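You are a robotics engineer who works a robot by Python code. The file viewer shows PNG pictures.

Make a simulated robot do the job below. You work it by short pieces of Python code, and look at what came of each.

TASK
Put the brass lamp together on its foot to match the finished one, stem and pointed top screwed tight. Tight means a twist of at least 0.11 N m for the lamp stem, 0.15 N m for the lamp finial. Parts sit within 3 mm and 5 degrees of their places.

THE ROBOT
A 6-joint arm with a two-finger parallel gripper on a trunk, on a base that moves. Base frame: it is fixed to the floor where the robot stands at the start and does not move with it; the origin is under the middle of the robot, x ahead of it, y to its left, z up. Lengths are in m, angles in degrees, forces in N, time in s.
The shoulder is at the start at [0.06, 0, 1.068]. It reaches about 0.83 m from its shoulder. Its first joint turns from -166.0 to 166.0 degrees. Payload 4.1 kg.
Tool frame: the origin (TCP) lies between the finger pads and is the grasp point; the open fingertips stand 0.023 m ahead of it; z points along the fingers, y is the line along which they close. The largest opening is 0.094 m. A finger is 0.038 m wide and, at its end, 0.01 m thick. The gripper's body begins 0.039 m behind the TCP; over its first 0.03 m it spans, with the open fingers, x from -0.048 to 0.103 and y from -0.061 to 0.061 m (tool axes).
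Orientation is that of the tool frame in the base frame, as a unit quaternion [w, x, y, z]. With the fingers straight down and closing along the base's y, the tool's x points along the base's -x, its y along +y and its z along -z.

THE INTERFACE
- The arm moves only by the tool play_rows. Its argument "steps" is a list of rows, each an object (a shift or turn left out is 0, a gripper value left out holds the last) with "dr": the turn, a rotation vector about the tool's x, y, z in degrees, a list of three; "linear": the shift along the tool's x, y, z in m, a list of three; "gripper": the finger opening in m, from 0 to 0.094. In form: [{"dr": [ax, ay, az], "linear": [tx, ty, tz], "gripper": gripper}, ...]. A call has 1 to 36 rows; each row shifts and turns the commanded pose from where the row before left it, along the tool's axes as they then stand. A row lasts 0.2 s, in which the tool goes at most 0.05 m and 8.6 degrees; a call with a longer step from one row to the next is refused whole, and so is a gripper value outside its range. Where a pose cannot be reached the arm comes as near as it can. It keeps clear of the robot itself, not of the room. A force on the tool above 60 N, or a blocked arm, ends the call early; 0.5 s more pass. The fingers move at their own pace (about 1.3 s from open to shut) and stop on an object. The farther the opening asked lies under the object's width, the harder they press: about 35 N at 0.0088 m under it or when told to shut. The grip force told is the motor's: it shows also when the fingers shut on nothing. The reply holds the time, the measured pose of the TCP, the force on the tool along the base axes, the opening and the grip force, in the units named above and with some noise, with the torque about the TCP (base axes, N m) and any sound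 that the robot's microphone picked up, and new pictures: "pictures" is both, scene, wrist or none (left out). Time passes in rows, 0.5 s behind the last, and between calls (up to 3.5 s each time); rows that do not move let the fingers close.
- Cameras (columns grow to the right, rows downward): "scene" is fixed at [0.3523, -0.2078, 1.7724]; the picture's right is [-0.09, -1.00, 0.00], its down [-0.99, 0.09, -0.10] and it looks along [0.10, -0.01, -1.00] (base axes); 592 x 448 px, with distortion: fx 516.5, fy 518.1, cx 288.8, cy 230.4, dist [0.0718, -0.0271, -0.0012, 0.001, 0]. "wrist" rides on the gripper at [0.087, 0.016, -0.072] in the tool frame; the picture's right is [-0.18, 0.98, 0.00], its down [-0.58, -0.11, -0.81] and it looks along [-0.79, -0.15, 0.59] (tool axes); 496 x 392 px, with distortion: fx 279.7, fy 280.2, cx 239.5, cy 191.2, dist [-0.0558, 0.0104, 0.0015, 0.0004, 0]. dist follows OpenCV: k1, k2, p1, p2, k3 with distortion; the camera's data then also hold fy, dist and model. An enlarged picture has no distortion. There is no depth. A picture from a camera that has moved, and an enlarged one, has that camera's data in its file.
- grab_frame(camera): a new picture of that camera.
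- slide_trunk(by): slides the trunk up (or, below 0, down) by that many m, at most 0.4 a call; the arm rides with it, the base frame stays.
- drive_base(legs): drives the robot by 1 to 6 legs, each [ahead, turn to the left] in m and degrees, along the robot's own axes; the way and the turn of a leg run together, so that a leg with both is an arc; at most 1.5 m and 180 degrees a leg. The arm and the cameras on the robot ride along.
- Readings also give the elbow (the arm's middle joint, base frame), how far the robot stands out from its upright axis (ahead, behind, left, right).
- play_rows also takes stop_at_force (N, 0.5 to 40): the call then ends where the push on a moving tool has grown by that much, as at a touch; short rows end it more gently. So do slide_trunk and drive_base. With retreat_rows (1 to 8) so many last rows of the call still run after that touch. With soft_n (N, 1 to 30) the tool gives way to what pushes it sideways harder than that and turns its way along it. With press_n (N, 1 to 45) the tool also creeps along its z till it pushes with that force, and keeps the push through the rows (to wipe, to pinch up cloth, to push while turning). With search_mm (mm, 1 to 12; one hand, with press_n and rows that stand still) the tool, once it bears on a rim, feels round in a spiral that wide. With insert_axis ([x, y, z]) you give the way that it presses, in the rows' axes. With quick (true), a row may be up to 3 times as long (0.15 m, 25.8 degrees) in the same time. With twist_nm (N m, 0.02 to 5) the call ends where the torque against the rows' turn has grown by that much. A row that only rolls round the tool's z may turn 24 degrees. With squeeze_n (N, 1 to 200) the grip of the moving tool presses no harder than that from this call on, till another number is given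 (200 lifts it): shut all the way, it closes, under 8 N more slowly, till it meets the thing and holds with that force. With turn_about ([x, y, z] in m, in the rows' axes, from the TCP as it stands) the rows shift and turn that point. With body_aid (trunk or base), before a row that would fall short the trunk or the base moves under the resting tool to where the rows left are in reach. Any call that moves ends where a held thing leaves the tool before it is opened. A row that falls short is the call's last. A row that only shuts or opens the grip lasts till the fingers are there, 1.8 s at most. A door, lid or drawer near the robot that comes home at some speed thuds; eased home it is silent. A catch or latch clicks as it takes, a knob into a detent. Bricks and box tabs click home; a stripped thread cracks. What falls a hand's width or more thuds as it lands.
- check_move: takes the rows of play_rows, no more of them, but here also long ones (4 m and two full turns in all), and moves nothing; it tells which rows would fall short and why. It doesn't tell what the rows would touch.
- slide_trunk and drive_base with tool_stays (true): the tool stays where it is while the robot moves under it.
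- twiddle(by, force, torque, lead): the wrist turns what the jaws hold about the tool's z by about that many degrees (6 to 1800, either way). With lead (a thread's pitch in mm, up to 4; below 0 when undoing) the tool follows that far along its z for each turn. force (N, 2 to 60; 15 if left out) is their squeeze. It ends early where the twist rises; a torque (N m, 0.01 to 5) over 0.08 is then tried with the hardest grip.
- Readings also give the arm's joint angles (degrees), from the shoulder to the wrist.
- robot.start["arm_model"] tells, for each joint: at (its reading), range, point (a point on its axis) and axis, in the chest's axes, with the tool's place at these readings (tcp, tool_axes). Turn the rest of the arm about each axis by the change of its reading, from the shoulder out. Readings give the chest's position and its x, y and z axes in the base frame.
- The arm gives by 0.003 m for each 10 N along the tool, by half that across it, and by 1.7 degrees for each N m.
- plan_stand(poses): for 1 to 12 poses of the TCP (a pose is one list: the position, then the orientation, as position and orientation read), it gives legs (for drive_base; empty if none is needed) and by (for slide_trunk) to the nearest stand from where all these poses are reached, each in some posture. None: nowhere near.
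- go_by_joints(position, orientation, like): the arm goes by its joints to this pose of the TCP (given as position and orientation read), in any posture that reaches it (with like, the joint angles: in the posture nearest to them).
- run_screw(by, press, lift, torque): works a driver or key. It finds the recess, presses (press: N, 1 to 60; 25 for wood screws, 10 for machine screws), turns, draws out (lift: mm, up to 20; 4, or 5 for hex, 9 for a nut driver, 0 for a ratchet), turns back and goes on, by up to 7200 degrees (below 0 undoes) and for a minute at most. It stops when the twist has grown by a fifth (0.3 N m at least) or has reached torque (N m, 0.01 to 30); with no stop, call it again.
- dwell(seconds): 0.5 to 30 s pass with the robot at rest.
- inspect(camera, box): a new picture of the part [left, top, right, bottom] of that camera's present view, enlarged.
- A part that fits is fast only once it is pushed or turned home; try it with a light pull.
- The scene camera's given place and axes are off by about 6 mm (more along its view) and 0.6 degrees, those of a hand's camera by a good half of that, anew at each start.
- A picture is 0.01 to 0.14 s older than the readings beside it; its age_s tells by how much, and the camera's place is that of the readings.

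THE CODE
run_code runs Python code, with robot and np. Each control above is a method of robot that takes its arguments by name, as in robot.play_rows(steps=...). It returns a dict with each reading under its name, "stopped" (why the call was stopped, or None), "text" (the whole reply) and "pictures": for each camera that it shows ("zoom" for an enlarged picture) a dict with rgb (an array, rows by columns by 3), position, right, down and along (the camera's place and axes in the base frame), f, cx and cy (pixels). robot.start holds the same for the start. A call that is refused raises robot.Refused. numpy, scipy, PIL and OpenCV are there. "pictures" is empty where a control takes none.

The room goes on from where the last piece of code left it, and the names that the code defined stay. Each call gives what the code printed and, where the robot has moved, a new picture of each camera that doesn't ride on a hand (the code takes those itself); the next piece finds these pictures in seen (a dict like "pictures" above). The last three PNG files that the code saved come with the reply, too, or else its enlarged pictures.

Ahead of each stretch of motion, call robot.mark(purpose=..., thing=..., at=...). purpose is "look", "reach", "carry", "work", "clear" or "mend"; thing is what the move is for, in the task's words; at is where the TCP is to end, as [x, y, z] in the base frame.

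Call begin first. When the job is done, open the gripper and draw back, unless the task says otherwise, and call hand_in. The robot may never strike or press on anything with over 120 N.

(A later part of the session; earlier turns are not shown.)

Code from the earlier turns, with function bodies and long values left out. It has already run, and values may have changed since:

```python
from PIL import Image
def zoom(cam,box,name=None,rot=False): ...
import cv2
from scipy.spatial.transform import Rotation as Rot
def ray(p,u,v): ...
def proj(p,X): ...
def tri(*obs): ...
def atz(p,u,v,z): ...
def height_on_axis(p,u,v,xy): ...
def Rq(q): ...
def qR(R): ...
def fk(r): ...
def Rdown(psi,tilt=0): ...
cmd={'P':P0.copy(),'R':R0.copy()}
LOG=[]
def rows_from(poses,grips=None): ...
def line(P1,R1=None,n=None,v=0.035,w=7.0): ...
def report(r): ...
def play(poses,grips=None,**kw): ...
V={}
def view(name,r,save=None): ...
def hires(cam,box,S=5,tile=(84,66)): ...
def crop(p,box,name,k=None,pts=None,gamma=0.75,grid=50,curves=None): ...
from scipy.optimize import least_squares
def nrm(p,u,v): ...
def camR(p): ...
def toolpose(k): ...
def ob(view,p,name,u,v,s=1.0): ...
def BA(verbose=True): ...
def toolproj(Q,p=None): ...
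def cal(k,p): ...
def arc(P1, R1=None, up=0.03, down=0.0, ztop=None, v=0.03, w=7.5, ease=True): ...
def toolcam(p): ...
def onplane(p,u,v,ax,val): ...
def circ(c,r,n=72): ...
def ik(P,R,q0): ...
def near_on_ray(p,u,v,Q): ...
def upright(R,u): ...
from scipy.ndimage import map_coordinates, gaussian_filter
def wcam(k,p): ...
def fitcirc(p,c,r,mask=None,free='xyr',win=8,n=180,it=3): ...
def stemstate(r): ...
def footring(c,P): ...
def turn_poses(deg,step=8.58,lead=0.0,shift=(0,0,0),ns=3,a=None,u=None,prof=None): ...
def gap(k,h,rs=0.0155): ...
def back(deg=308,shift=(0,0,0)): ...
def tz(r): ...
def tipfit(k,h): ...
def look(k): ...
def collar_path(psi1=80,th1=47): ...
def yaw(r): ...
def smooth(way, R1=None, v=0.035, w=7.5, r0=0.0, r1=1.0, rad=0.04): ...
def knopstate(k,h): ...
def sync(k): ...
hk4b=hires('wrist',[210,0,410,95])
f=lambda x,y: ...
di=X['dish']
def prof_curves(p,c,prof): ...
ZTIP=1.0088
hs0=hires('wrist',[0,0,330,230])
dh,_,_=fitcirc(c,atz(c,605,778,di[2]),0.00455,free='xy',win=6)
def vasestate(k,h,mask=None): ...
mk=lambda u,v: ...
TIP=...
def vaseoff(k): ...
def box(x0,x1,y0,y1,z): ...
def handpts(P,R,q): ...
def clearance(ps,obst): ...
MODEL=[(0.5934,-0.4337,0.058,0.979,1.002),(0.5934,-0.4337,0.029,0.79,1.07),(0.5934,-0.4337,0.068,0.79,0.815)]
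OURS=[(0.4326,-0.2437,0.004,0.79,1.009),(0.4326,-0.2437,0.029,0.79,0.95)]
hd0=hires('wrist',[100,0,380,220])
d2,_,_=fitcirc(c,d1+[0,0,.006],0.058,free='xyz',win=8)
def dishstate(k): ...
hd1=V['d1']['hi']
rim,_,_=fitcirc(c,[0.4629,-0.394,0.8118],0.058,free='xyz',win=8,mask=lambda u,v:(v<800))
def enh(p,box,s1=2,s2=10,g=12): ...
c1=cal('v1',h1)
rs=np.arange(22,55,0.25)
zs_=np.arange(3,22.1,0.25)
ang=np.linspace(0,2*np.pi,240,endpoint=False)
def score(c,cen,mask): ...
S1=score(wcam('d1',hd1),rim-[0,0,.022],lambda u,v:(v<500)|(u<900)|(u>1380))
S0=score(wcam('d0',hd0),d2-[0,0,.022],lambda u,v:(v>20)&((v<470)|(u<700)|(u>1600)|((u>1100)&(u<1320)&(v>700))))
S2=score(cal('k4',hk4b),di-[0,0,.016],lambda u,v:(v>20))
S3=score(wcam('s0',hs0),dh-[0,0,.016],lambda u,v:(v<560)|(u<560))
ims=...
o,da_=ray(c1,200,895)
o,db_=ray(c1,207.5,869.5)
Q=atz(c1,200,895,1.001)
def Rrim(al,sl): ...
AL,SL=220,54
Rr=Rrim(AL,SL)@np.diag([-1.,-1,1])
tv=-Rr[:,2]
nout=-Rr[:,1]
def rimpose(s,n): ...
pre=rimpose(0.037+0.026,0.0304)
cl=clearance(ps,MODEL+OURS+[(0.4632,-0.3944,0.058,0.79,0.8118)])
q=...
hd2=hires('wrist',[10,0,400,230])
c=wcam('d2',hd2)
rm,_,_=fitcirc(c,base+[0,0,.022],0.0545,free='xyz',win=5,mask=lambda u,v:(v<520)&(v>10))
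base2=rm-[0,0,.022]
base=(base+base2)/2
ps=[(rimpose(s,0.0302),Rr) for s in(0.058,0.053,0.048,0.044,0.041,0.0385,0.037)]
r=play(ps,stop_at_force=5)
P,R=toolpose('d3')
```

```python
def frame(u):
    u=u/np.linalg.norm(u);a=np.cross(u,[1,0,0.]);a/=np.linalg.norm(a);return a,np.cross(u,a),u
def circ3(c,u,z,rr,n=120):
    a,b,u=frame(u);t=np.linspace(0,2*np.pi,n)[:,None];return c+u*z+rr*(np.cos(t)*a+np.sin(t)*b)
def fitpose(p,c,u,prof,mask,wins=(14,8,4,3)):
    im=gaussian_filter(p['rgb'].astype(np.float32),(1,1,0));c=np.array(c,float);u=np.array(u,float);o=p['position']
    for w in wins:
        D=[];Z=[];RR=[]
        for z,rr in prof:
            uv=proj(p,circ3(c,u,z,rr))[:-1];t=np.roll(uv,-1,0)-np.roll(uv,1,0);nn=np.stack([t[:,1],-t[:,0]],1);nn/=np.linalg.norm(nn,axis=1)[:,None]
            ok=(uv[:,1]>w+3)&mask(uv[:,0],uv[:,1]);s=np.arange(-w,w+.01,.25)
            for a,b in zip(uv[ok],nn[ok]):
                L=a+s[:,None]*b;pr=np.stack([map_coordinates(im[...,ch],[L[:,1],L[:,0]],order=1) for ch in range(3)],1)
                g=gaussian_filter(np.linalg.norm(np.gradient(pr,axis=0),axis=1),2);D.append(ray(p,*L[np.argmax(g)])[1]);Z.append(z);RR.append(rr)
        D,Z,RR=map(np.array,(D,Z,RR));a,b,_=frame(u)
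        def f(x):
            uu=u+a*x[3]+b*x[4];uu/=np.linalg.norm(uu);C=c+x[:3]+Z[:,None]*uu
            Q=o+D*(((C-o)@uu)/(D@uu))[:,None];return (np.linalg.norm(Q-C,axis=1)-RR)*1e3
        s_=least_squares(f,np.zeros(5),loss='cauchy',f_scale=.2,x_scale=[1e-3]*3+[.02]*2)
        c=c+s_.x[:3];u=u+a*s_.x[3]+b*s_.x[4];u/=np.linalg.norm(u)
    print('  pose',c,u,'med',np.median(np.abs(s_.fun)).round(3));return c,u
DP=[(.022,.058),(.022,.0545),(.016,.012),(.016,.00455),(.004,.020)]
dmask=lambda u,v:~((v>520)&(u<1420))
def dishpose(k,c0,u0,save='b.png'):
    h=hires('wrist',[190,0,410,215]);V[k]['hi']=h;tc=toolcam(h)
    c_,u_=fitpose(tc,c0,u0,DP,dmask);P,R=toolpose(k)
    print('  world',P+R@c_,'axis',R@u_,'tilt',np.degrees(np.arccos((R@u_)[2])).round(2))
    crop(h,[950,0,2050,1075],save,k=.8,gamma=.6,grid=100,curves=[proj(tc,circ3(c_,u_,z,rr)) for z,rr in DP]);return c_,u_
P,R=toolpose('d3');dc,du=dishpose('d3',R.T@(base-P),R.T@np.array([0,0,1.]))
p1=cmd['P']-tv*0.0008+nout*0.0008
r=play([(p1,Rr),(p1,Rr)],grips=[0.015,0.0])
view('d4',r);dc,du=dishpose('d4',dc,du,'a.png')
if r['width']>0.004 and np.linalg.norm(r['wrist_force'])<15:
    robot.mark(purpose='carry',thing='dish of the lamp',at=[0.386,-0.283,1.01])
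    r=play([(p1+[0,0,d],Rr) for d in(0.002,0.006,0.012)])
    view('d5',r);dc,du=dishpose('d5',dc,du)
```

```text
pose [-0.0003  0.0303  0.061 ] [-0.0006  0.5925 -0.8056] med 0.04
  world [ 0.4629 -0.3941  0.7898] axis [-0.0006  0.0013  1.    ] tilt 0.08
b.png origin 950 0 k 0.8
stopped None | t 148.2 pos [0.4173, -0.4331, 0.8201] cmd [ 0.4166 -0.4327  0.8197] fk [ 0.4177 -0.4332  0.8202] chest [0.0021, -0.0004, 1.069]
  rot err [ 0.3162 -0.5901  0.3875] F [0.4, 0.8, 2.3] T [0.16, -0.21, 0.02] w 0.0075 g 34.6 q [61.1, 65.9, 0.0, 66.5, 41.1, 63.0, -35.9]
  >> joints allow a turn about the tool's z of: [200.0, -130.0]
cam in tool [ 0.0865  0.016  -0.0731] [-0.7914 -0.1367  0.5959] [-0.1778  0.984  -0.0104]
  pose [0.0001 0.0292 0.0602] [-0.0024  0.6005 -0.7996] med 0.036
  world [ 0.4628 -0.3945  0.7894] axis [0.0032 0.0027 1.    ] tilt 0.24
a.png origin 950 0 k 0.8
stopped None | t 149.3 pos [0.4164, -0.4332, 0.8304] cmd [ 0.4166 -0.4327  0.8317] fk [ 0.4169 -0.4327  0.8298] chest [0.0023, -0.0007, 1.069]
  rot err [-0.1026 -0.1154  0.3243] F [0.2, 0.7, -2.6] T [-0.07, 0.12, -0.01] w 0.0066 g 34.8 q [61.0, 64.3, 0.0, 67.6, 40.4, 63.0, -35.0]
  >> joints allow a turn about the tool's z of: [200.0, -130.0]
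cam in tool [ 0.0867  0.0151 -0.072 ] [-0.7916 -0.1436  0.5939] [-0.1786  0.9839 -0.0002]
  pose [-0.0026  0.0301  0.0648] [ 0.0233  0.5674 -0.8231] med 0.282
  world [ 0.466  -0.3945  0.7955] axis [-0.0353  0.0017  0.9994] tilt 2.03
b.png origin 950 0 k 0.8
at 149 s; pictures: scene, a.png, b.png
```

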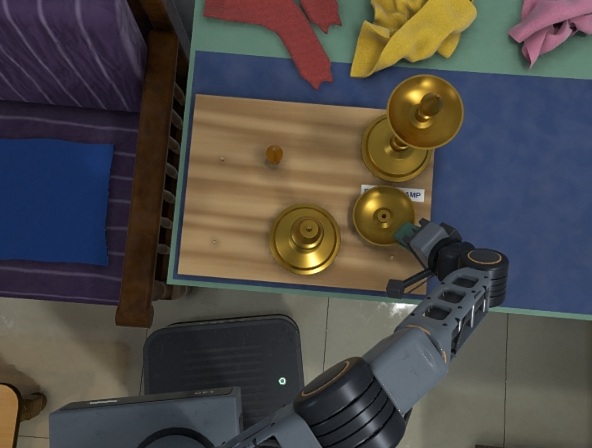

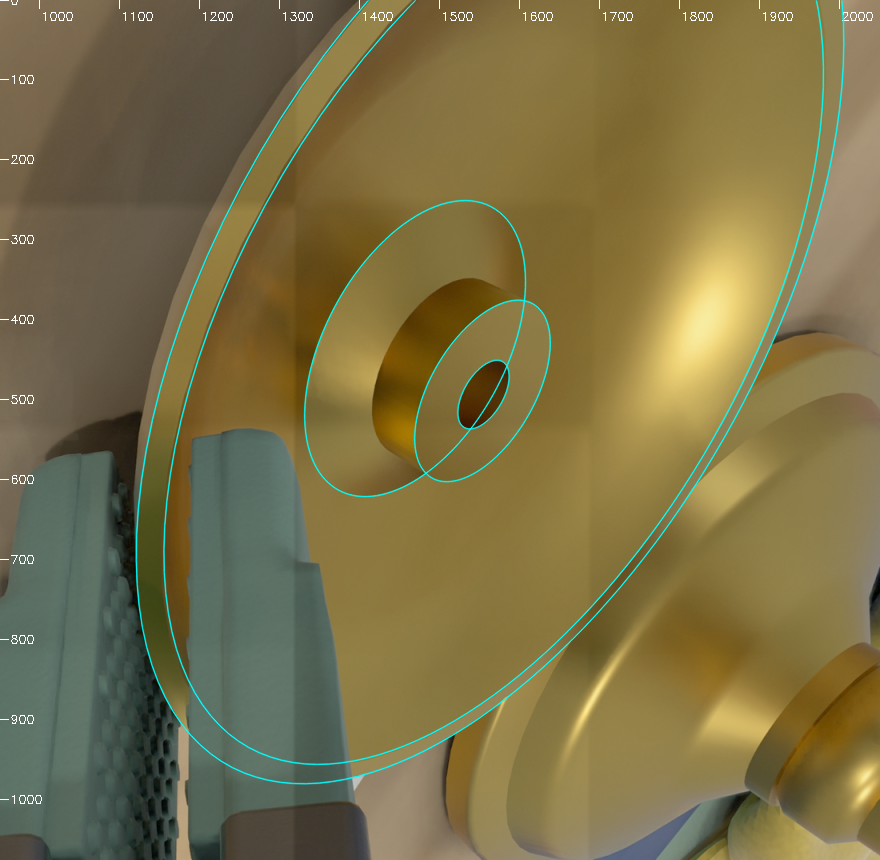

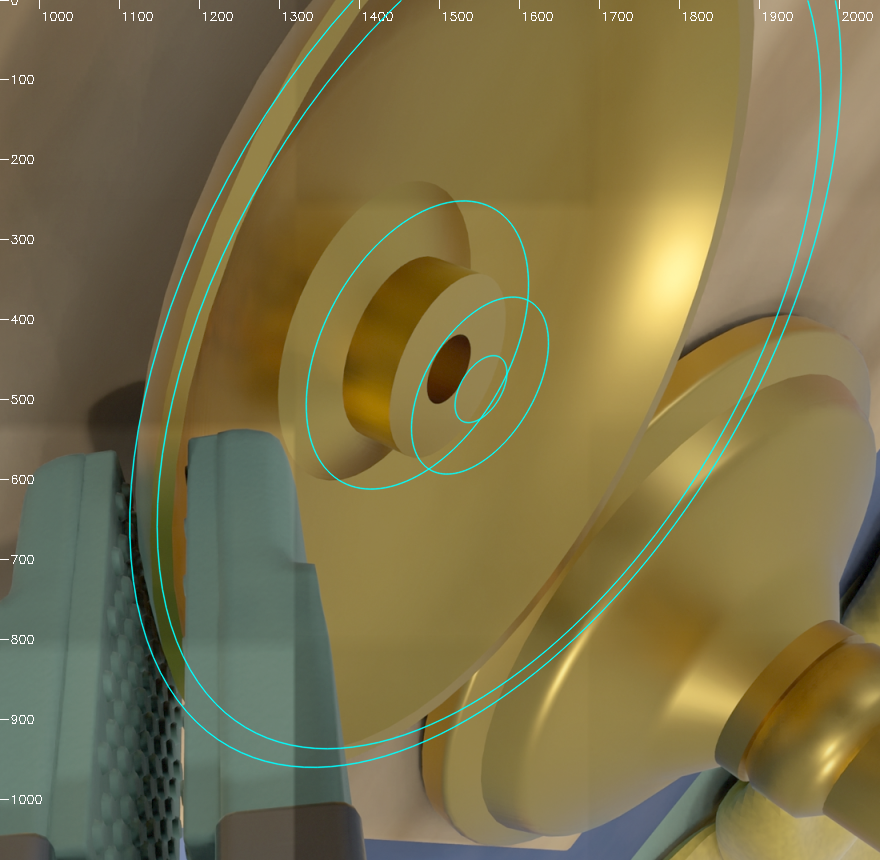

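```python
piv=np.array([0,0,0.018]);Rx=Rot.from_euler('x',7,degrees=True).as_matrix()
c0=piv+Rx@(np.array([0.0001,0.0292,0.0602])-piv);u0=Rx@np.array([-0.0024,0.6005,-0.7996]);print(c0,u0)
dc,du=dishpose('d5',c0,u0)
P,R=toolpose('d5')
for z,rr in((0,.015),(0,.023),(.0045,.0406),(.0132,.0534)): print('lowest',z,rr,((P+circ3(dc,du,z,rr)@R.T)[:,2].min()-0.7895).round(4))
ey=np.cross(du,[1,0,0]);ey*=-np.sign(ey[1])
print('outer knee in tool',dc+du*.0132+ey*.0534,'rim',dc+du*.022+ey*.058,'inner rim at pad edge',dc+du*.022+ey*.0511,'inner knee',dc+du*.0145+ey*.0466)
```

```text
[0.0001 0.0238 0.0634] [-0.0024  0.6935 -0.7205]
  pose [0.0011 0.0239 0.0641] [-0.0099  0.6985 -0.7156] med 0.043
  world [ 0.4595 -0.3952  0.7925] axis [0.1152 0.0859 0.9896] tilt 8.26
b.png origin 950 0 k 0.8
lowest 0 0.015 0.0008
lowest 0 0.023 -0.0003
lowest 0.0045 0.0406 0.0016
lowest 0.0132 0.0534 0.0084
outer knee in tool [ 0.001  -0.0051  0.0174] rim [ 0.0009 -0.0022  0.0078] inner rim at pad edge [0.0009 0.0027 0.0127] inner knee [0.0009 0.0007 0.0212]
at 149 s; pictures: b.png
```

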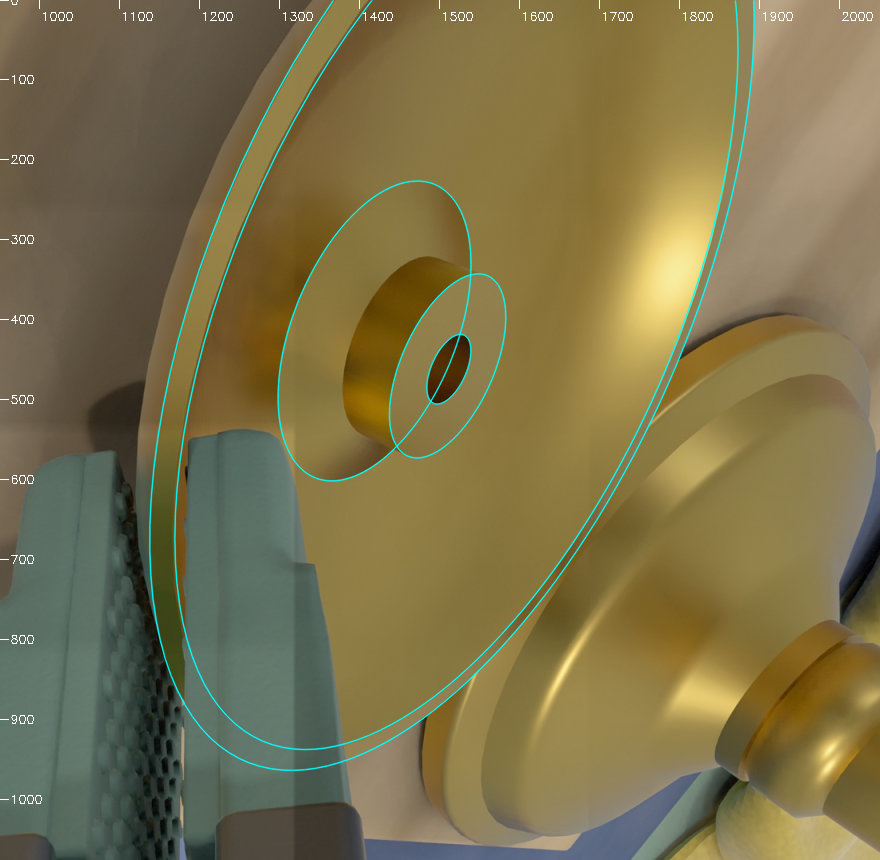

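```python
sync('d5')
Rl=upright(cmd['R'],du);Rl=upright(Rl,du)
pt=cmd['P']+cmd['R']@piv+[0,0,0.014]-Rl@piv
r=play(line(pt,Rl,n=3))
view('d6',r);dc,du=dishpose('d6',dc,du)
```

```text
stopped None | t 150.4 pos [0.4156, -0.4341, 0.8444] cmd [ 0.4152 -0.434   0.8423] fk [ 0.4146 -0.4358  0.8451] chest [0.0025, -0.0007, 1.069]
  rot err [-0.0658 -0.1061 -0.0842] F [-0.1, -0.8, -3.6] T [-0.14, 0.11, -0.01] w 0.0066 g 34.8 q [63.3, 65.2, 0.0, 66.0, 46.9, 69.2, -39.4]
  >> joints allow a turn about the tool's z of: [210.0, -130.0]
cam in tool [ 0.088   0.0178 -0.0747] [-0.7942 -0.1465  0.5897] [-0.1822  0.9832 -0.0009]
  pose [0.0011 0.0235 0.0644] [-0.0113  0.7059 -0.7082] med 0.032
  world [ 0.4614 -0.3945  0.8154] axis [0.0057 0.0077 1.    ] tilt 0.55
b.png origin 950 0 k 0.8
at 150 s; pictures: scene, b.png
```

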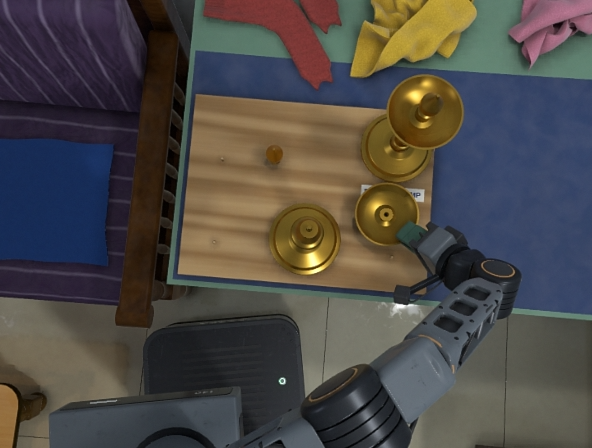

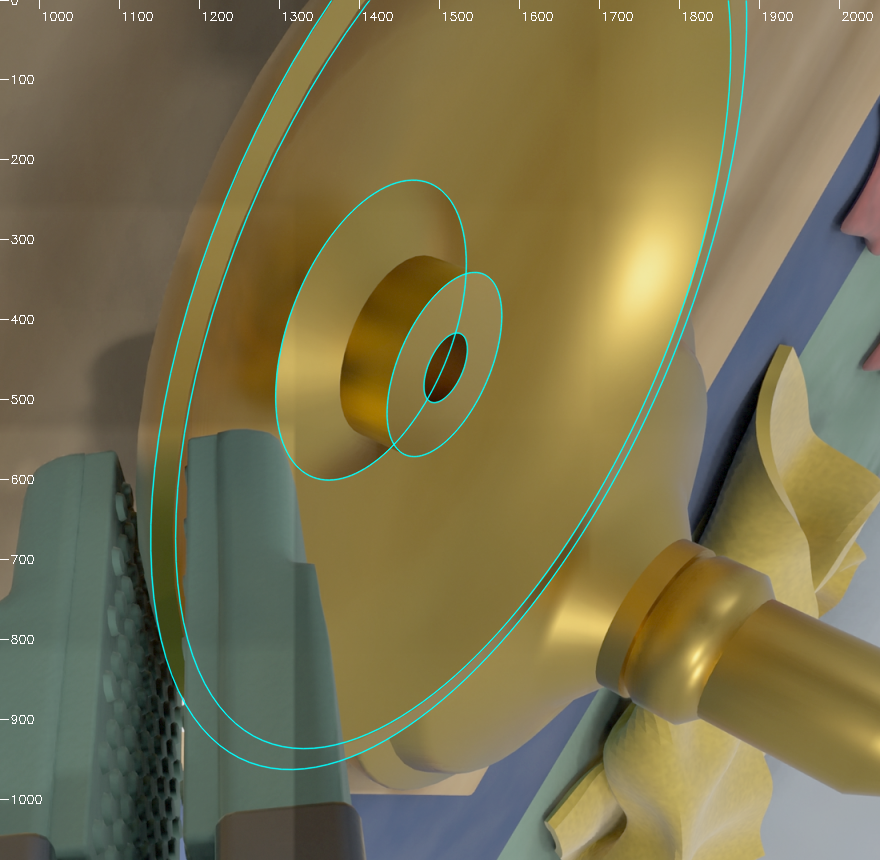

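```python
sync('d6')
Rl=upright(cmd['R'],du);o_=Rl@dc
def resample(ps,prof):
    Pp=np.array([cmd['P']]+[p for p,_ in ps]);Rs_=Rot.from_matrix([cmd['R']]+[R for _,R in ps])
    from scipy.spatial.transform import Slerp
    L=np.r_[0,np.cumsum(np.linalg.norm(np.diff(Pp,axis=0),axis=1))];s=np.minimum(np.cumsum(prof)/np.sum(prof)*L[-1],L[-1]);sl=Slerp(L,Rs_)
    return [(np.array([np.interp(a,L,Pp[:,i]) for i in range(3)]),sl(a).as_matrix()) for a in s]
TIP=np.array([0.4327,-0.2438,ZTIP])
ps=smooth([np.array([0.438,-0.365,1.03])-o_,TIP+[0,0,0.021]-o_,TIP+[0,0,0.007]-o_],Rl,rad=[0.06,0.014],v=0.003)
ps=resample(ps,[.2,.45,.75]+[1]*12+[.8,.6,.4,.25,.15])
print(np.array([p+o_ for p,_ in ps])[::2]);print(clearance(ps,MODEL+OURS).min(0))
r=play(ps)
view('d7',r,'a.png');dc,du=dishpose('d7',dc,du)
```

```text
[[ 0.4611 -0.3942  0.8201]
 [ 0.4583 -0.3908  0.845 ]
 [ 0.4538 -0.385   0.8865]
 [ 0.4492 -0.3792  0.928 ]
 [ 0.4447 -0.3734  0.9695]
 [ 0.44   -0.3588  1.0081]
 [ 0.4363 -0.3231  1.0284]
 [ 0.4343 -0.2811  1.0299]
 [ 0.433  -0.2518  1.029 ]
 [ 0.4327 -0.2439  1.019 ]]
[0.0928 0.1071 0.0802 0.0466 0.0692]
stopped None | t 154.6 pos [0.3875, -0.2837, 1.0433] cmd [ 0.3858 -0.2845  1.0448] fk [ 0.3873 -0.2836  1.0439] chest [0.0023, -0.0006, 1.069]
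  rot err [-0.0051  0.2699 -0.1522] F [0.9, 0.5, -4.0] T [-0.14, 0.14, 0.01] w 0.0066 g 35.3 q [57.5, 20.4, 0.0, 107.5, 48.6, 68.5, -33.3]
  >> joints allow a turn about the tool's z of: [200.0, -130.0]
cam in tool [ 0.0863  0.0192 -0.072 ] [-0.7916 -0.1535  0.5914] [-0.1869  0.9824  0.0048]
  pose [0.0011 0.0234 0.0645] [-0.011   0.7068 -0.7073] med 0.035
  world [ 0.4342 -0.243   1.015 ] axis [0.0059 0.0008 1.    ] tilt 0.34
b.png origin 950 0 k 0.8
at 155 s; pictures: scene, a.png, b.png
```

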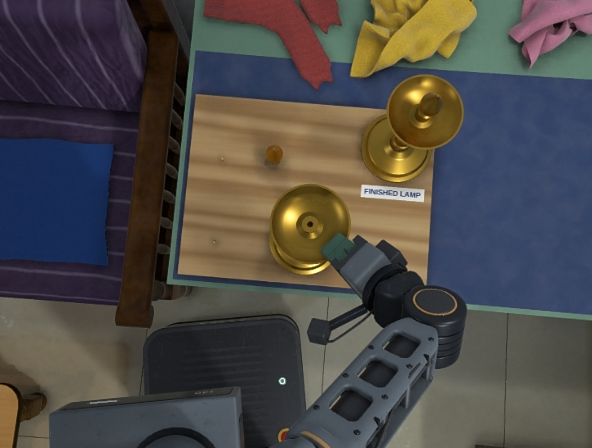

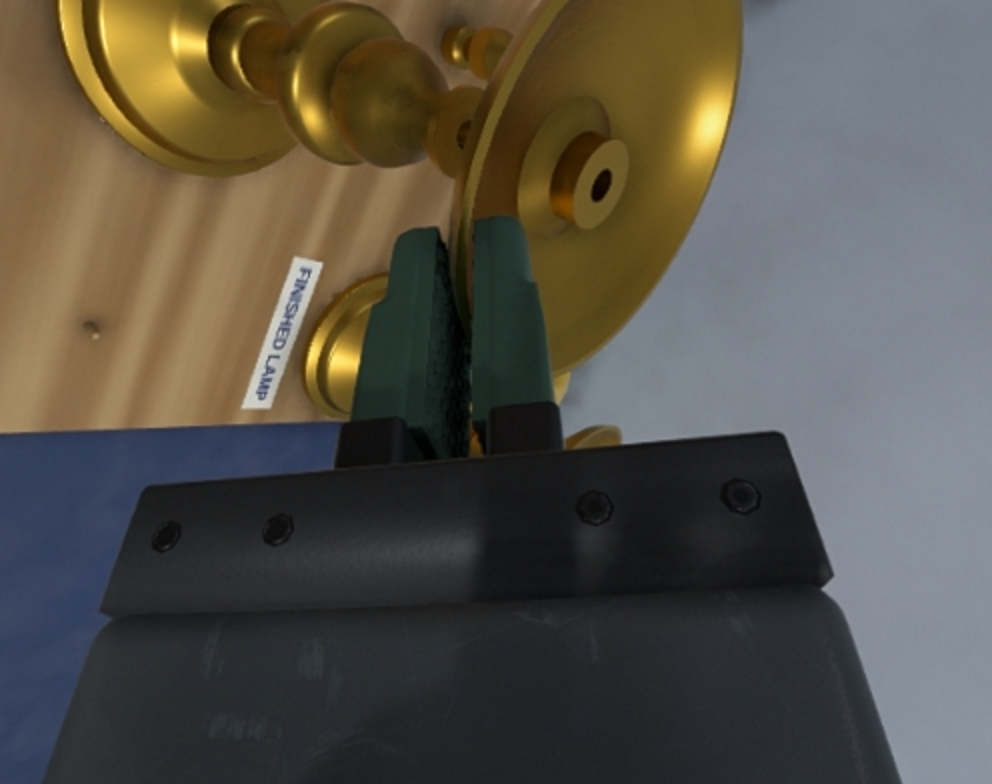

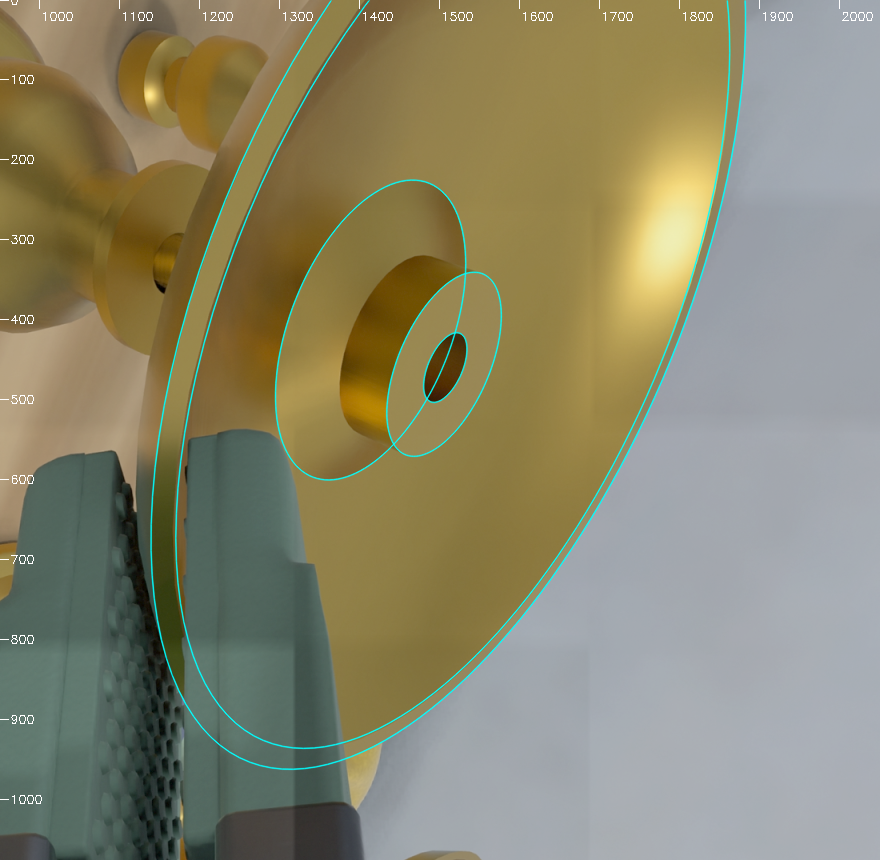

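```python
def dishoff(k):
    P,R=toolpose(k);Bs=P+R@dc
    z=zoom('scene',[295,212,327,238]);cz=cal('s',z)
    h,_,_=fitcirc(cz,Bs+[0,0,.016],0.012,free='xy',win=20,it=4)
    hv=hires('wrist',[20,0,260,100]);c=wcam(k,hv)
    v_,_,_=fitcirc(c,[0.4327,-0.2438,0.9785],0.01403,free='xy',win=6,mask=lambda u,v:(u<1135)|((v<230)&(u<1190)))
    print('dish',Bs,'scene hub',h,'vase top',v_)
    return z,cz,h,hv,c
z,cz,h,hv,c=dishoff('d7');uv=proj(cz,h)[0]
crop(z,[uv[0]-70,uv[1]-70,uv[0]+70,uv[1]+70],'a.png',k=5,gamma=.5,grid=20,curves=[proj(cz,circ(TIP,.003))])
crop(hv,[100,0,1300,500],'b.png',k=1,curves=prof_curves(c,np.r_[TIP[:2],0],[(0.801,.06),(0.8341,.019),(0.9785,.014)]));
```

```text
15.82 times; it has an f, cx and cy of its own 8169.8 -54.8 310.1 (450, 592, 3)
circle [ 0.4341 -0.2437  1.031 ] 0.012 med err mm 0.023 179
circle [ 0.4314 -0.2434  0.9785] 0.01403 med err mm 0.063 95
dish [ 0.4342 -0.243   1.015 ] scene hub [ 0.4341 -0.2437  1.031 ] vase top [ 0.4314 -0.2434  0.9785]
a.png origin 211 142 k 5
b.png origin 100 0 k 1
at 155 s; pictures: a.png, b.png
```

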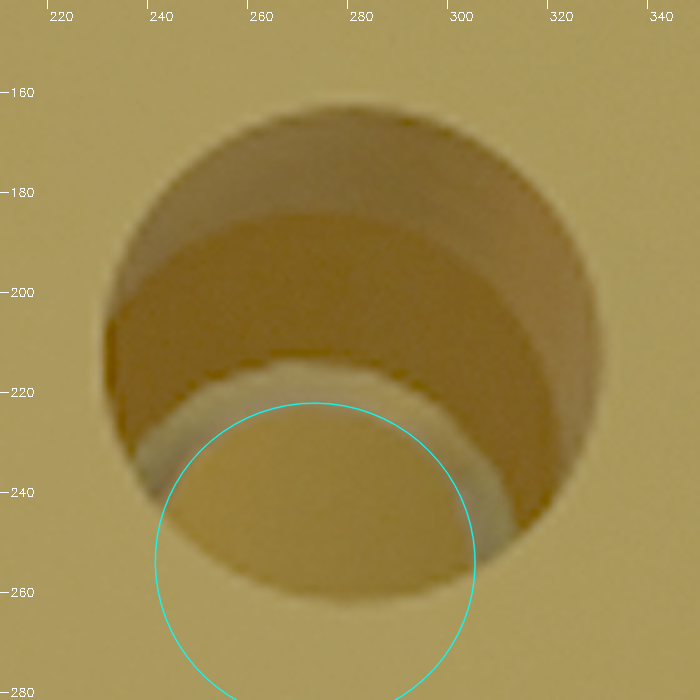

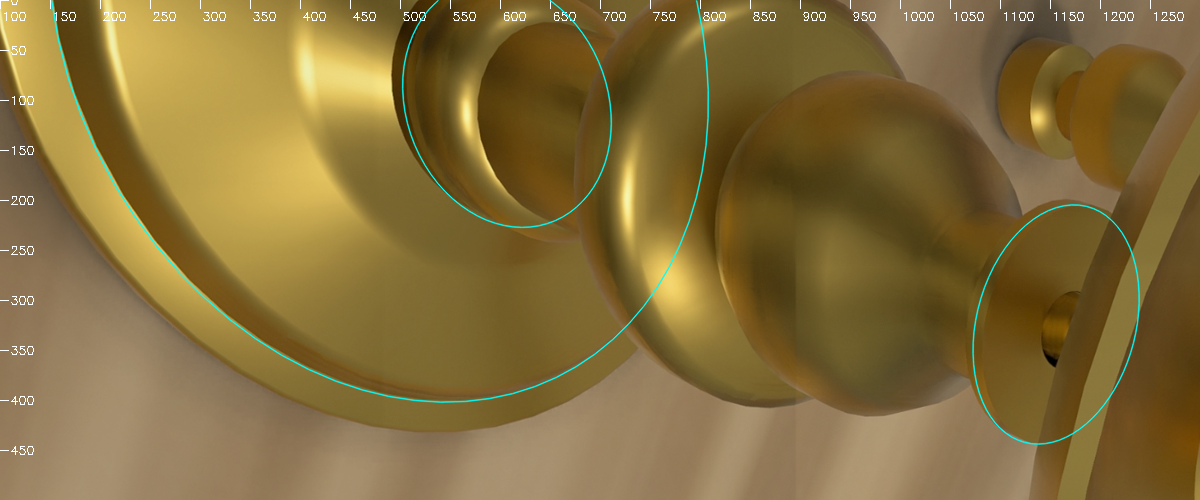

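```python
TS=atz(cz,272.5,256,ZTIP);print(TS)
def hubscene(zb):
    z=robot.inspect(camera='scene',box=[295,212,327,238])['pictures']['zoom'];cz=cal('s',z)
    h,_,_=fitcirc(cz,np.r_[TS[:2],zb+.016],0.012,free='xy',win=24,it=4);return (TS-h)*[1,1,0],z
sync('d7');Rl=upright(cmd['R'],du)
p0=cmd['P']+cmd['R']@dc-Rl@dc+(TS-h)*[1,1,0]*0.8
r=play([(p0-[0,0,0.002],Rl),(p0-[0,0,0.0038],Rl)])
view('d8',r);P,R=toolpose('d8');zb=(P+R@dc)[2];off,_=hubscene(zb);print(P+R@dc,off)
if np.linalg.norm(off)<0.0016:
    p0=cmd['P']+off*0.8;D=zb-0.9785
    ds=[0.001,0.0035]+list(np.arange(0.007,D-0.004,0.0035))+[D-0.002,D,D+0.0015,D+0.003]
    r=play([(p0-[0,0,d],Rl) for d in ds],stop_at_force=5)
    view('d9',r,'a.png');dc,du=dishpose('d9',dc,du);P,R=toolpose('d9');off,z=hubscene((P+R@dc)[2]);print(off)
    Image.fromarray(z['rgb']).save('c.png')
```

```text
[ 0.4325 -0.2437  1.0088]
stopped None | t 155.3 pos [0.3856, -0.2841, 1.0417] cmd [ 0.3859 -0.2837  1.04  ] fk [ 0.3867 -0.2839  1.0402] chest [0.0023, -0.0006, 1.069]
  rot err [ 0.1513 -0.0675 -0.0527] F [0.4, 0.3, -3.0] T [-0.11, 0.12, 0.01] w 0.0066 g 35.0 q [57.7, 20.8, 0.0, 107.8, 49.1, 68.3, -34.1]
  >> joints allow a turn about the tool's z of: [200.0, -130.0]
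cam in tool [ 0.0868  0.0184 -0.0738] [-0.7914 -0.1481  0.5931] [-0.1842  0.9828 -0.0003]
circle [ 0.4333 -0.2437  1.0282] 0.012 med err mm 0.022 179
[ 0.4333 -0.2431  1.0122] [-0.0008  0.     -0.    ]
stopped stopped in row 8: the force on the tool changed by as much as was asked; the commanded pose now lies on the row's line, as far along as the tool got | t 157.4 pos [0.3849, -0.2852, 1.0236] cmd [ 0.3849 -0.2852  1.0236] fk [ 0.3848 -0.2838  1.0233] chest [0.0024, -0.0007, 1.069]
  rot err [-0.0659  0.0666  0.0764] F [-0.4, 0.2, -3.4] T [-0.14, 0.18, 0.02] w 0.0066 g 35.5 q [57.9, 22.4, 0.0, 108.8, 49.8, 66.8, -36.3]
  >> joints allow a turn about the tool's z of: [200.0, -130.0]
  >> stopped in row 8: the force on the tool changed by as much as was asked; the commanded pose now lies on the row's line, as far along as the tool got
cam in tool [ 0.088   0.0189 -0.0726] [-0.7928 -0.1485  0.5913] [-0.1835  0.983   0.0009]
  pose [0.0011 0.0237 0.0643] [-0.0109  0.7025 -0.7116] med 0.037
  world [ 0.432  -0.2432  0.9953] axis [-0.0032 -0.008   1.    ] tilt 0.49
b.png origin 950 0 k 0.8
circle [ 0.4321 -0.2438  1.0113] 0.012 med err mm 0.021 179
[ 0.0004  0.0001 -0.    ]
at 157 s; pictures: scene, a.png, b.png, c.png
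```

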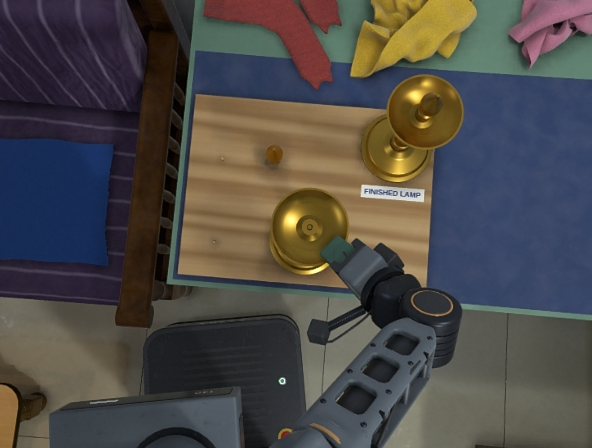

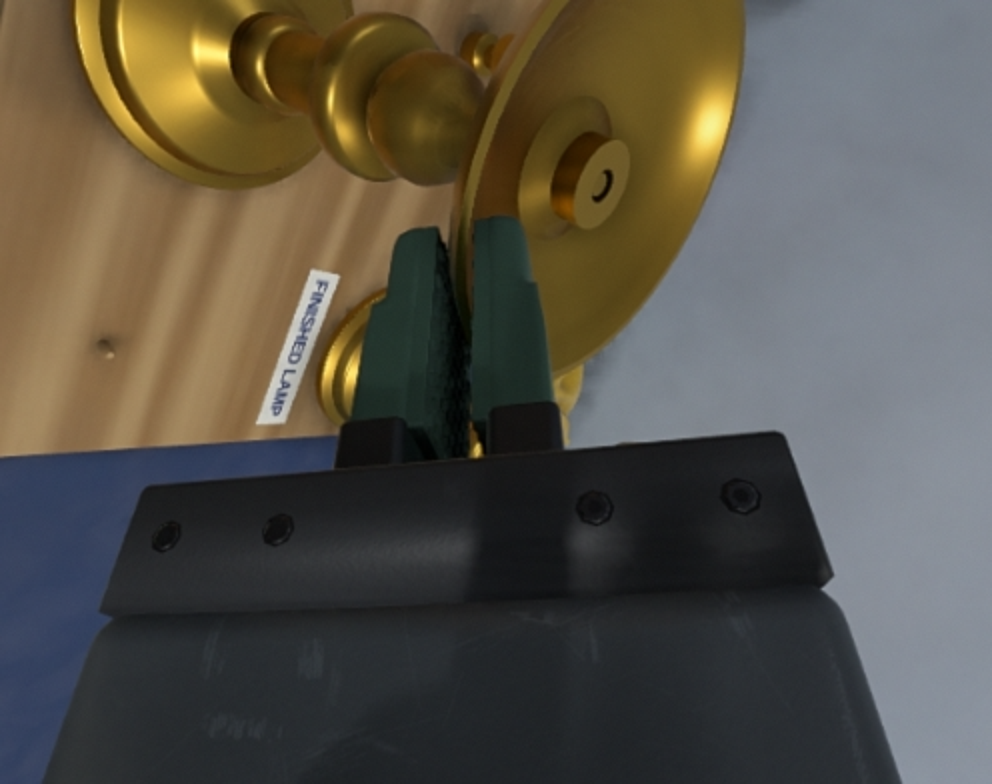

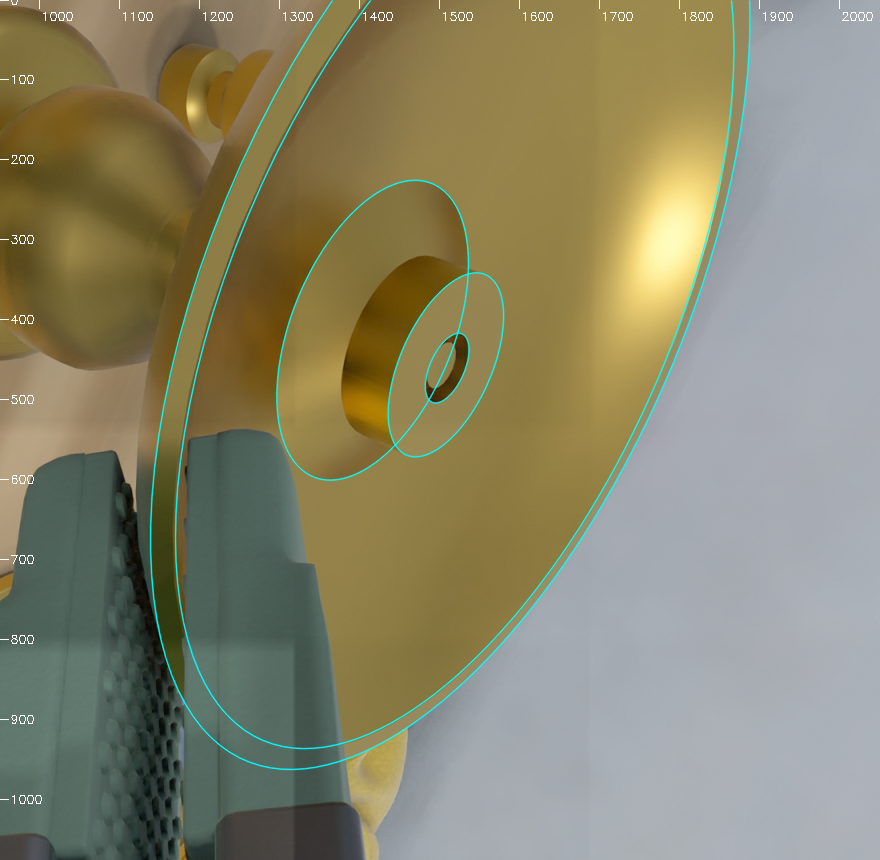

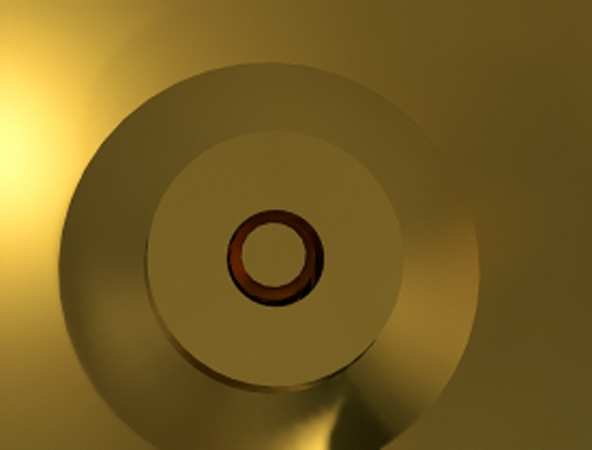

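```python
sync('d9')
p0=cmd['P']+[0.0006,0.0001,0];D=0.9953-0.9785
ds=[0.0,0.002,0.005,0.0085,0.012,D-0.002,D,D+0.0015,D+0.003]
r=play([(p0-[0,0,d],cmd['R']) for d in ds],stop_at_force=5)
view('d10',r,'a.png');dc,du=dishpose('d10',dc,du)
```

```text
stopped stopped in row 9: the force on the tool changed by as much as was asked; the commanded pose now lies on the row's line, as far along as the tool got | t 159.7 pos [0.3861, -0.2848, 1.0078] cmd [ 0.3861 -0.2848  1.0078] fk [ 0.3858 -0.2845  1.0076] chest [0.0023, -0.0006, 1.069]
  rot err [-0.0707  0.0278 -0.039 ] F [-0.5, 0.1, -1.9] T [-0.08, 0.11, 0.01] w 0.0066 g 35.3 q [57.9, 24.3, 0.0, 109.2, 50.8, 65.4, -38.4]
  >> joints allow a turn about the tool's z of: [210.0, -130.0]
  >> stopped in row 9: the force on the tool changed by as much as was asked; the commanded pose now lies on the row's line, as far along as the tool got
cam in tool [ 0.0879  0.0171 -0.0727] [-0.7916 -0.1469  0.5931] [-0.1823  0.9832  0.0003]
  pose [0.0012 0.0239 0.0641] [-0.0112  0.7002 -0.7139] med 0.075
  world [ 0.4329 -0.2435  0.9797] axis [-0.0095 -0.0115  0.9999] tilt 0.86
b.png origin 950 0 k 0.8
at 160 s; pictures: scene, a.png, b.png
```

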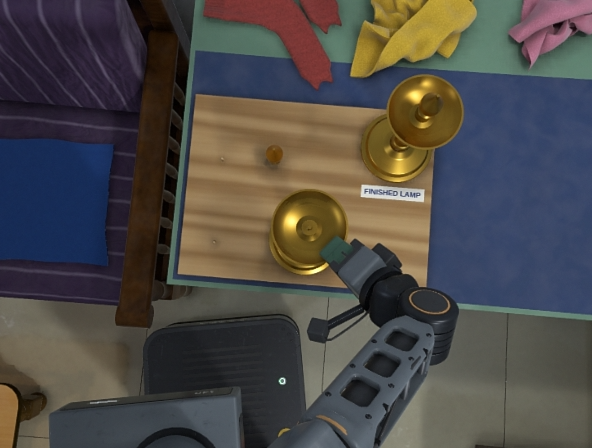

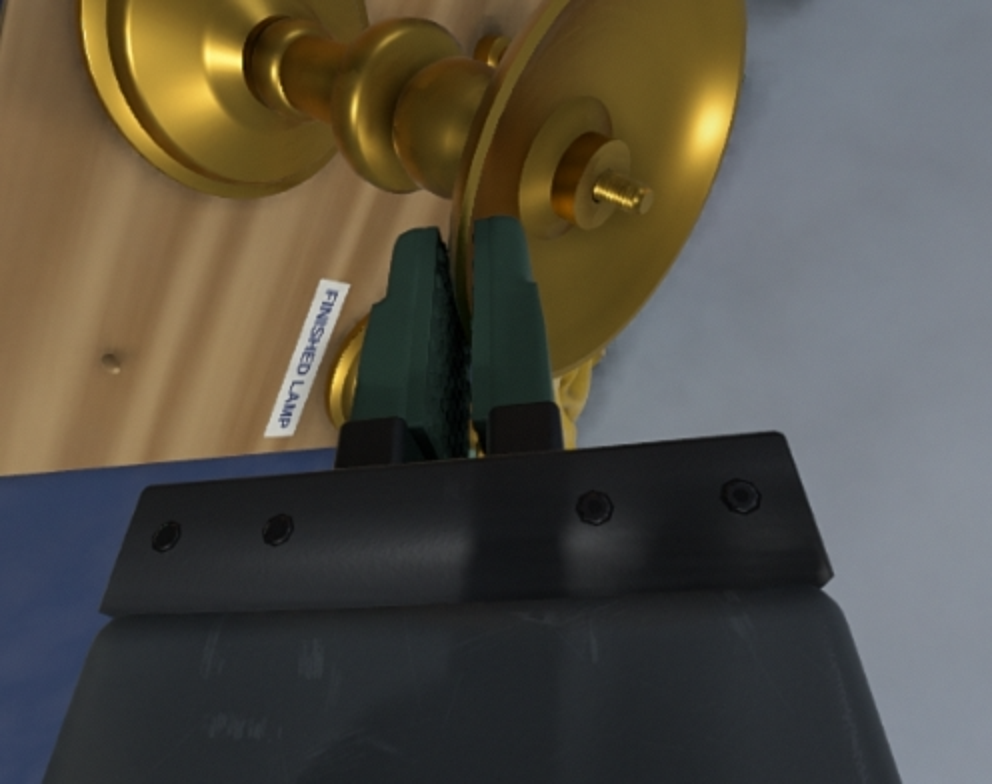

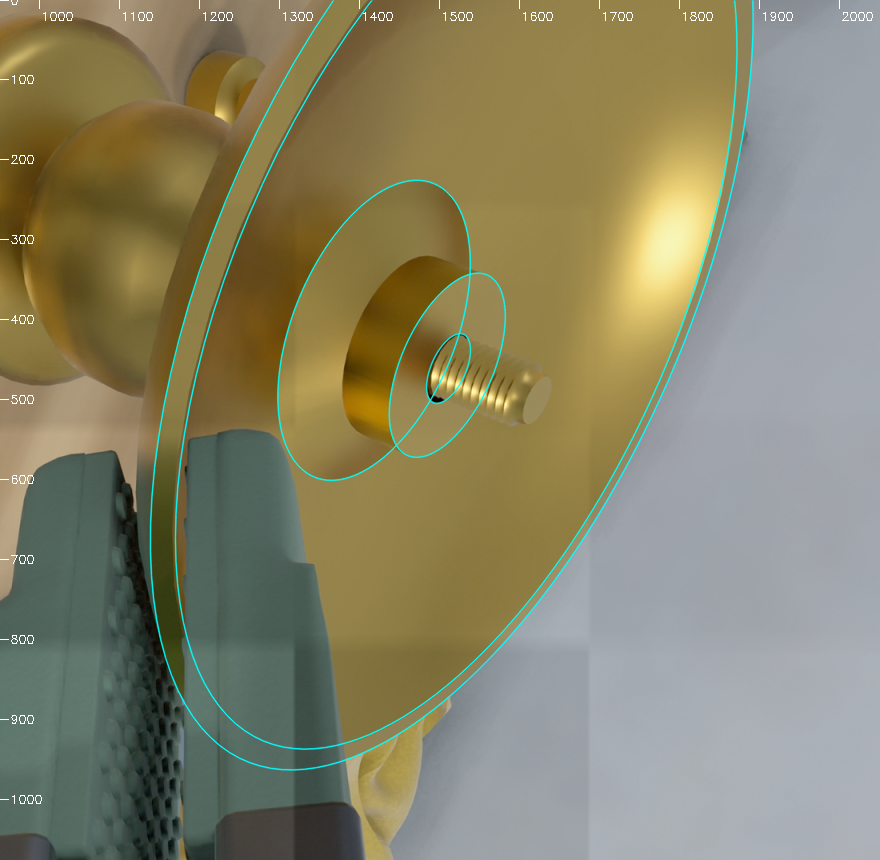

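```python
sync('d10')
OURS=[(0.4326,-0.2437,0.004,0.79,1.009),(0.4326,-0.2437,0.029,0.79,0.95),(0.4326,-0.2437,0.058,0.979,1.002)]
fi=np.array([0.5920,-0.2000,0.8636]);Rf=Rdown(95);ftip_t=np.array([0,0,-0.027]);Gf=fi-Rf@ftip_t
ps=smooth([cmd['P']-cmd['R'][:,2]*0.058,[0.53,-0.222,1.06],Gf+[0,0,0.16],Gf+[0,0,0.045]],Rf,r0=0.08,r1=0.72,rad=[0.025,0.05,0.05],w=13)
cl=clearance(ps,MODEL+OURS);q=LOG[-1]['joint angles']
for (p,R_),c_ in zip(ps,cl):
    q,_=ik(p,R_,q);print(p,q.round(0),c_.round(3))
assert cl[2:].min()>0.015
robot.mark(purpose='clear',thing='dish of the lamp',at=[float(x) for x in cmd['P']])
r=play([(cmd['P'],cmd['R'])],grips=[0.02])
view('d11',r);dishpose('d11',dc,du)
robot.mark(purpose='reach',thing='lamp finial (pointed top)',at=[float(x) for x in Gf])
r=play(ps,grips=[0.02]*2+[0.048]*(len(ps)-2),quick=True)
view('f0',r,'a.png');hf0=hires('wrist',[170,20,310,200]);V['f0']['hi']=hf0
c=wcam('f0',hf0);FP=[(0,.002),(-.033,.016),(-.042,.016),(-.060,.013),(-.074,.0125)]
crop(hf0,[900,100,1500,900],'b.png',k=1.2,gamma=.6,curves=prof_curves(c,fi,FP));
```

```text
[ 0.3782 -0.2908  1.0176] [ 59.  23.   0. 108.  50.  67. -38.] [0.175 0.191 0.238 0.036 0.057 0.013]
[ 0.3627 -0.3043  1.0404] [ 61.  22.   0. 105.  46.  73. -40.] [0.185 0.2   0.258 0.063 0.087 0.035]
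[ 0.38   -0.2977  1.0502] [ 58.  24.   0. 100.  42.  76. -46.] [0.172 0.184 0.255 0.056 0.083 0.026]
[ 0.4018 -0.2867  1.0516] [ 54.  25.   0.  96.  38.  77. -52.] [0.152 0.16  0.248 0.045 0.071 0.013]
[ 0.4236 -0.2757  1.0531] [ 50.  27.   0.  92.  34.  79. -59.] [0.131 0.145 0.244 0.036 0.065 0.009]
[ 0.4454 -0.2647  1.0545] [ 45.  29.   0.  88.  30.  80. -65.] [0.12  0.125 0.243 0.027 0.065 0.012]
[ 0.4672 -0.2537  1.0559] [ 41.  31.   0.  84.  26.  81. -72.] [0.121 0.119 0.241 0.032 0.07  0.015]
[ 0.489  -0.2427  1.0573] [ 37.  33.   0.  79.  22.  81. -78.] [0.118 0.121 0.24  0.041 0.08  0.021]
[ 0.5109 -0.2321  1.0557] [ 33.  35.   0.  76.  17.  81. -85.] [0.115 0.115 0.238 0.053 0.087 0.032]
[ 0.5322 -0.2224  1.049 ] [ 29.  37.   0.  72.  13.  80. -93.] [0.119 0.121 0.236 0.065 0.086 0.027]
[ 0.5518 -0.2144  1.0367] [  26.   39.    0.   70.    8.   77. -100.] [0.1   0.092 0.231 0.08  0.084 0.028]
[ 0.5684 -0.2084  1.0199] [  23.   41.    0.   70.    4.   72. -109.] [0.085 0.074 0.226 0.092 0.086 0.043]
[ 0.5814 -0.2038  0.9988] [  21.   42.    0.   71.    0.   67. -116.] [0.077 0.076 0.216 0.099 0.092 0.054]
[ 0.5908 -0.2004  0.9655] [  21.   46.    0.   70.    0.   64. -116.] [0.058 0.08  0.194 0.104 0.096 0.05 ]
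[ 0.592  -0.2     0.9306] [  21.   49.    0.   71.    0.   60. -116.] [0.052 0.081 0.173 0.106 0.083 0.052]
[ 0.592  -0.2     0.8956] [  21.   52.    0.   72.    0.   56. -116.] [0.052 0.081 0.15  0.106 0.081 0.052]
[ 0.592  -0.2     0.8816] [  21.   54.    0.   72.    0.   55. -116.] [0.052 0.081 0.137 0.106 0.081 0.052]
Traceback (most recent call last):
  File "code68", line 9, in <module>
    assert cl[2:].min()>0.015
           ^^^^^^^^^^^^^^^^^^
AssertionError
at 160 s; pictures: none, as the robot has not moved
```

```python
ps=smooth([cmd['P']-cmd['R'][:,2]*0.045+[0,0,0.028],[0.53,-0.222,1.075],Gf+[0,0,0.17],Gf+[0,0,0.045]],Rf,r0=0.09,r1=0.72,rad=[0.025,0.05,0.05],w=13)
cl=clearance(ps,MODEL+OURS);print(cl.min(1))
print('first steps in tool',[cmd['R'].T@(p-cmd['P']) for p,_ in ps[:2]])
assert cl[2:].min()>0.02
robot.mark(purpose='clear',thing='dish of the lamp',at=[float(x) for x in cmd['P']])
r=play([(cmd['P'],cmd['R'])],grips=[0.022])
view('d11',r);dishpose('d11',dc,du)
robot.mark(purpose='reach',thing='lamp finial (pointed top)',at=[float(x) for x in Gf])
r=play(ps,grips=[0.022]*2+[0.048]*(len(ps)-2),quick=True)
view('f0',r,'a.png');hf0=hires('wrist',[170,20,310,200]);V['f0']['hi']=hf0
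c=wcam('f0',hf0);FP=[(0,.002),(-.033,.016),(-.042,.016),(-.060,.013),(-.074,.0125)]
crop(hf0,[900,100,1500,900],'b.png',k=1.2,gamma=.6,curves=prof_curves(c,fi,FP));
```

```text
[0.0104 0.0295 0.0398 0.0279 0.0256 0.0274 0.0299 0.0329 0.0409 0.0431
 0.0373 0.0389 0.0513 0.0562 0.0515 0.0516 0.0516 0.0516]
first steps in tool [array([-0.    ,  0.0039, -0.0128]), array([-0.0002,  0.0133, -0.0432])]
stopped None | t 160.2 pos [0.3861, -0.2848, 1.0079] cmd [ 0.3858 -0.2845  1.0077] fk [ 0.3861 -0.285   1.008 ] chest [0.0022, -0.0006, 1.069]
  rot err [-0.1196 -0.1057 -0.0105] F [-0.5, 1.4, -0.1] T [0.0, -0.03, -0.01] w 0.0224 g 0.1 q [57.9, 24.3, 0.0, 109.1, 50.8, 65.4, -38.4]
  >> mean force: [0.07, 0.02, -0.59]
  >> joints allow a turn about the tool's z of: [210.0, -130.0]
cam in tool [ 0.0874  0.0173 -0.0728] [-0.7917 -0.1473  0.5927] [-0.1823  0.9833  0.0006]
  pose [0.0013 0.0237 0.0642] [-0.0094  0.7116 -0.7025] med 0.065
  world [ 0.433  -0.2437  0.9798] axis [0.0007 0.0016 1.    ] tilt 0.1
b.png origin 950 0 k 0.8
stopped None | t 164.3 pos [0.5919, -0.1972, 0.8796] cmd [ 0.592  -0.2     0.8816] fk [ 0.5924 -0.198   0.8796] chest [0.0022, -0.0005, 1.069]
  rot err [-0.0071  0.162   0.0284] F [0.7, -0.5, -0.5] T [-0.02, 0.02, -0.02] w 0.0487 g 0.1 q [20.4, 53.8, 0.0, 71.8, 0.0, 54.5, -115.4]
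  >> joints allow a turn about the tool's z of: [280.0, -50.0]
cam in tool [ 0.0833  0.0146 -0.0702] [-0.7921 -0.1479  0.5922] [-0.1841  0.983  -0.0007]
b.png origin 900 100 k 1.2
at 164 s; pictures: scene, a.png, b.png
```

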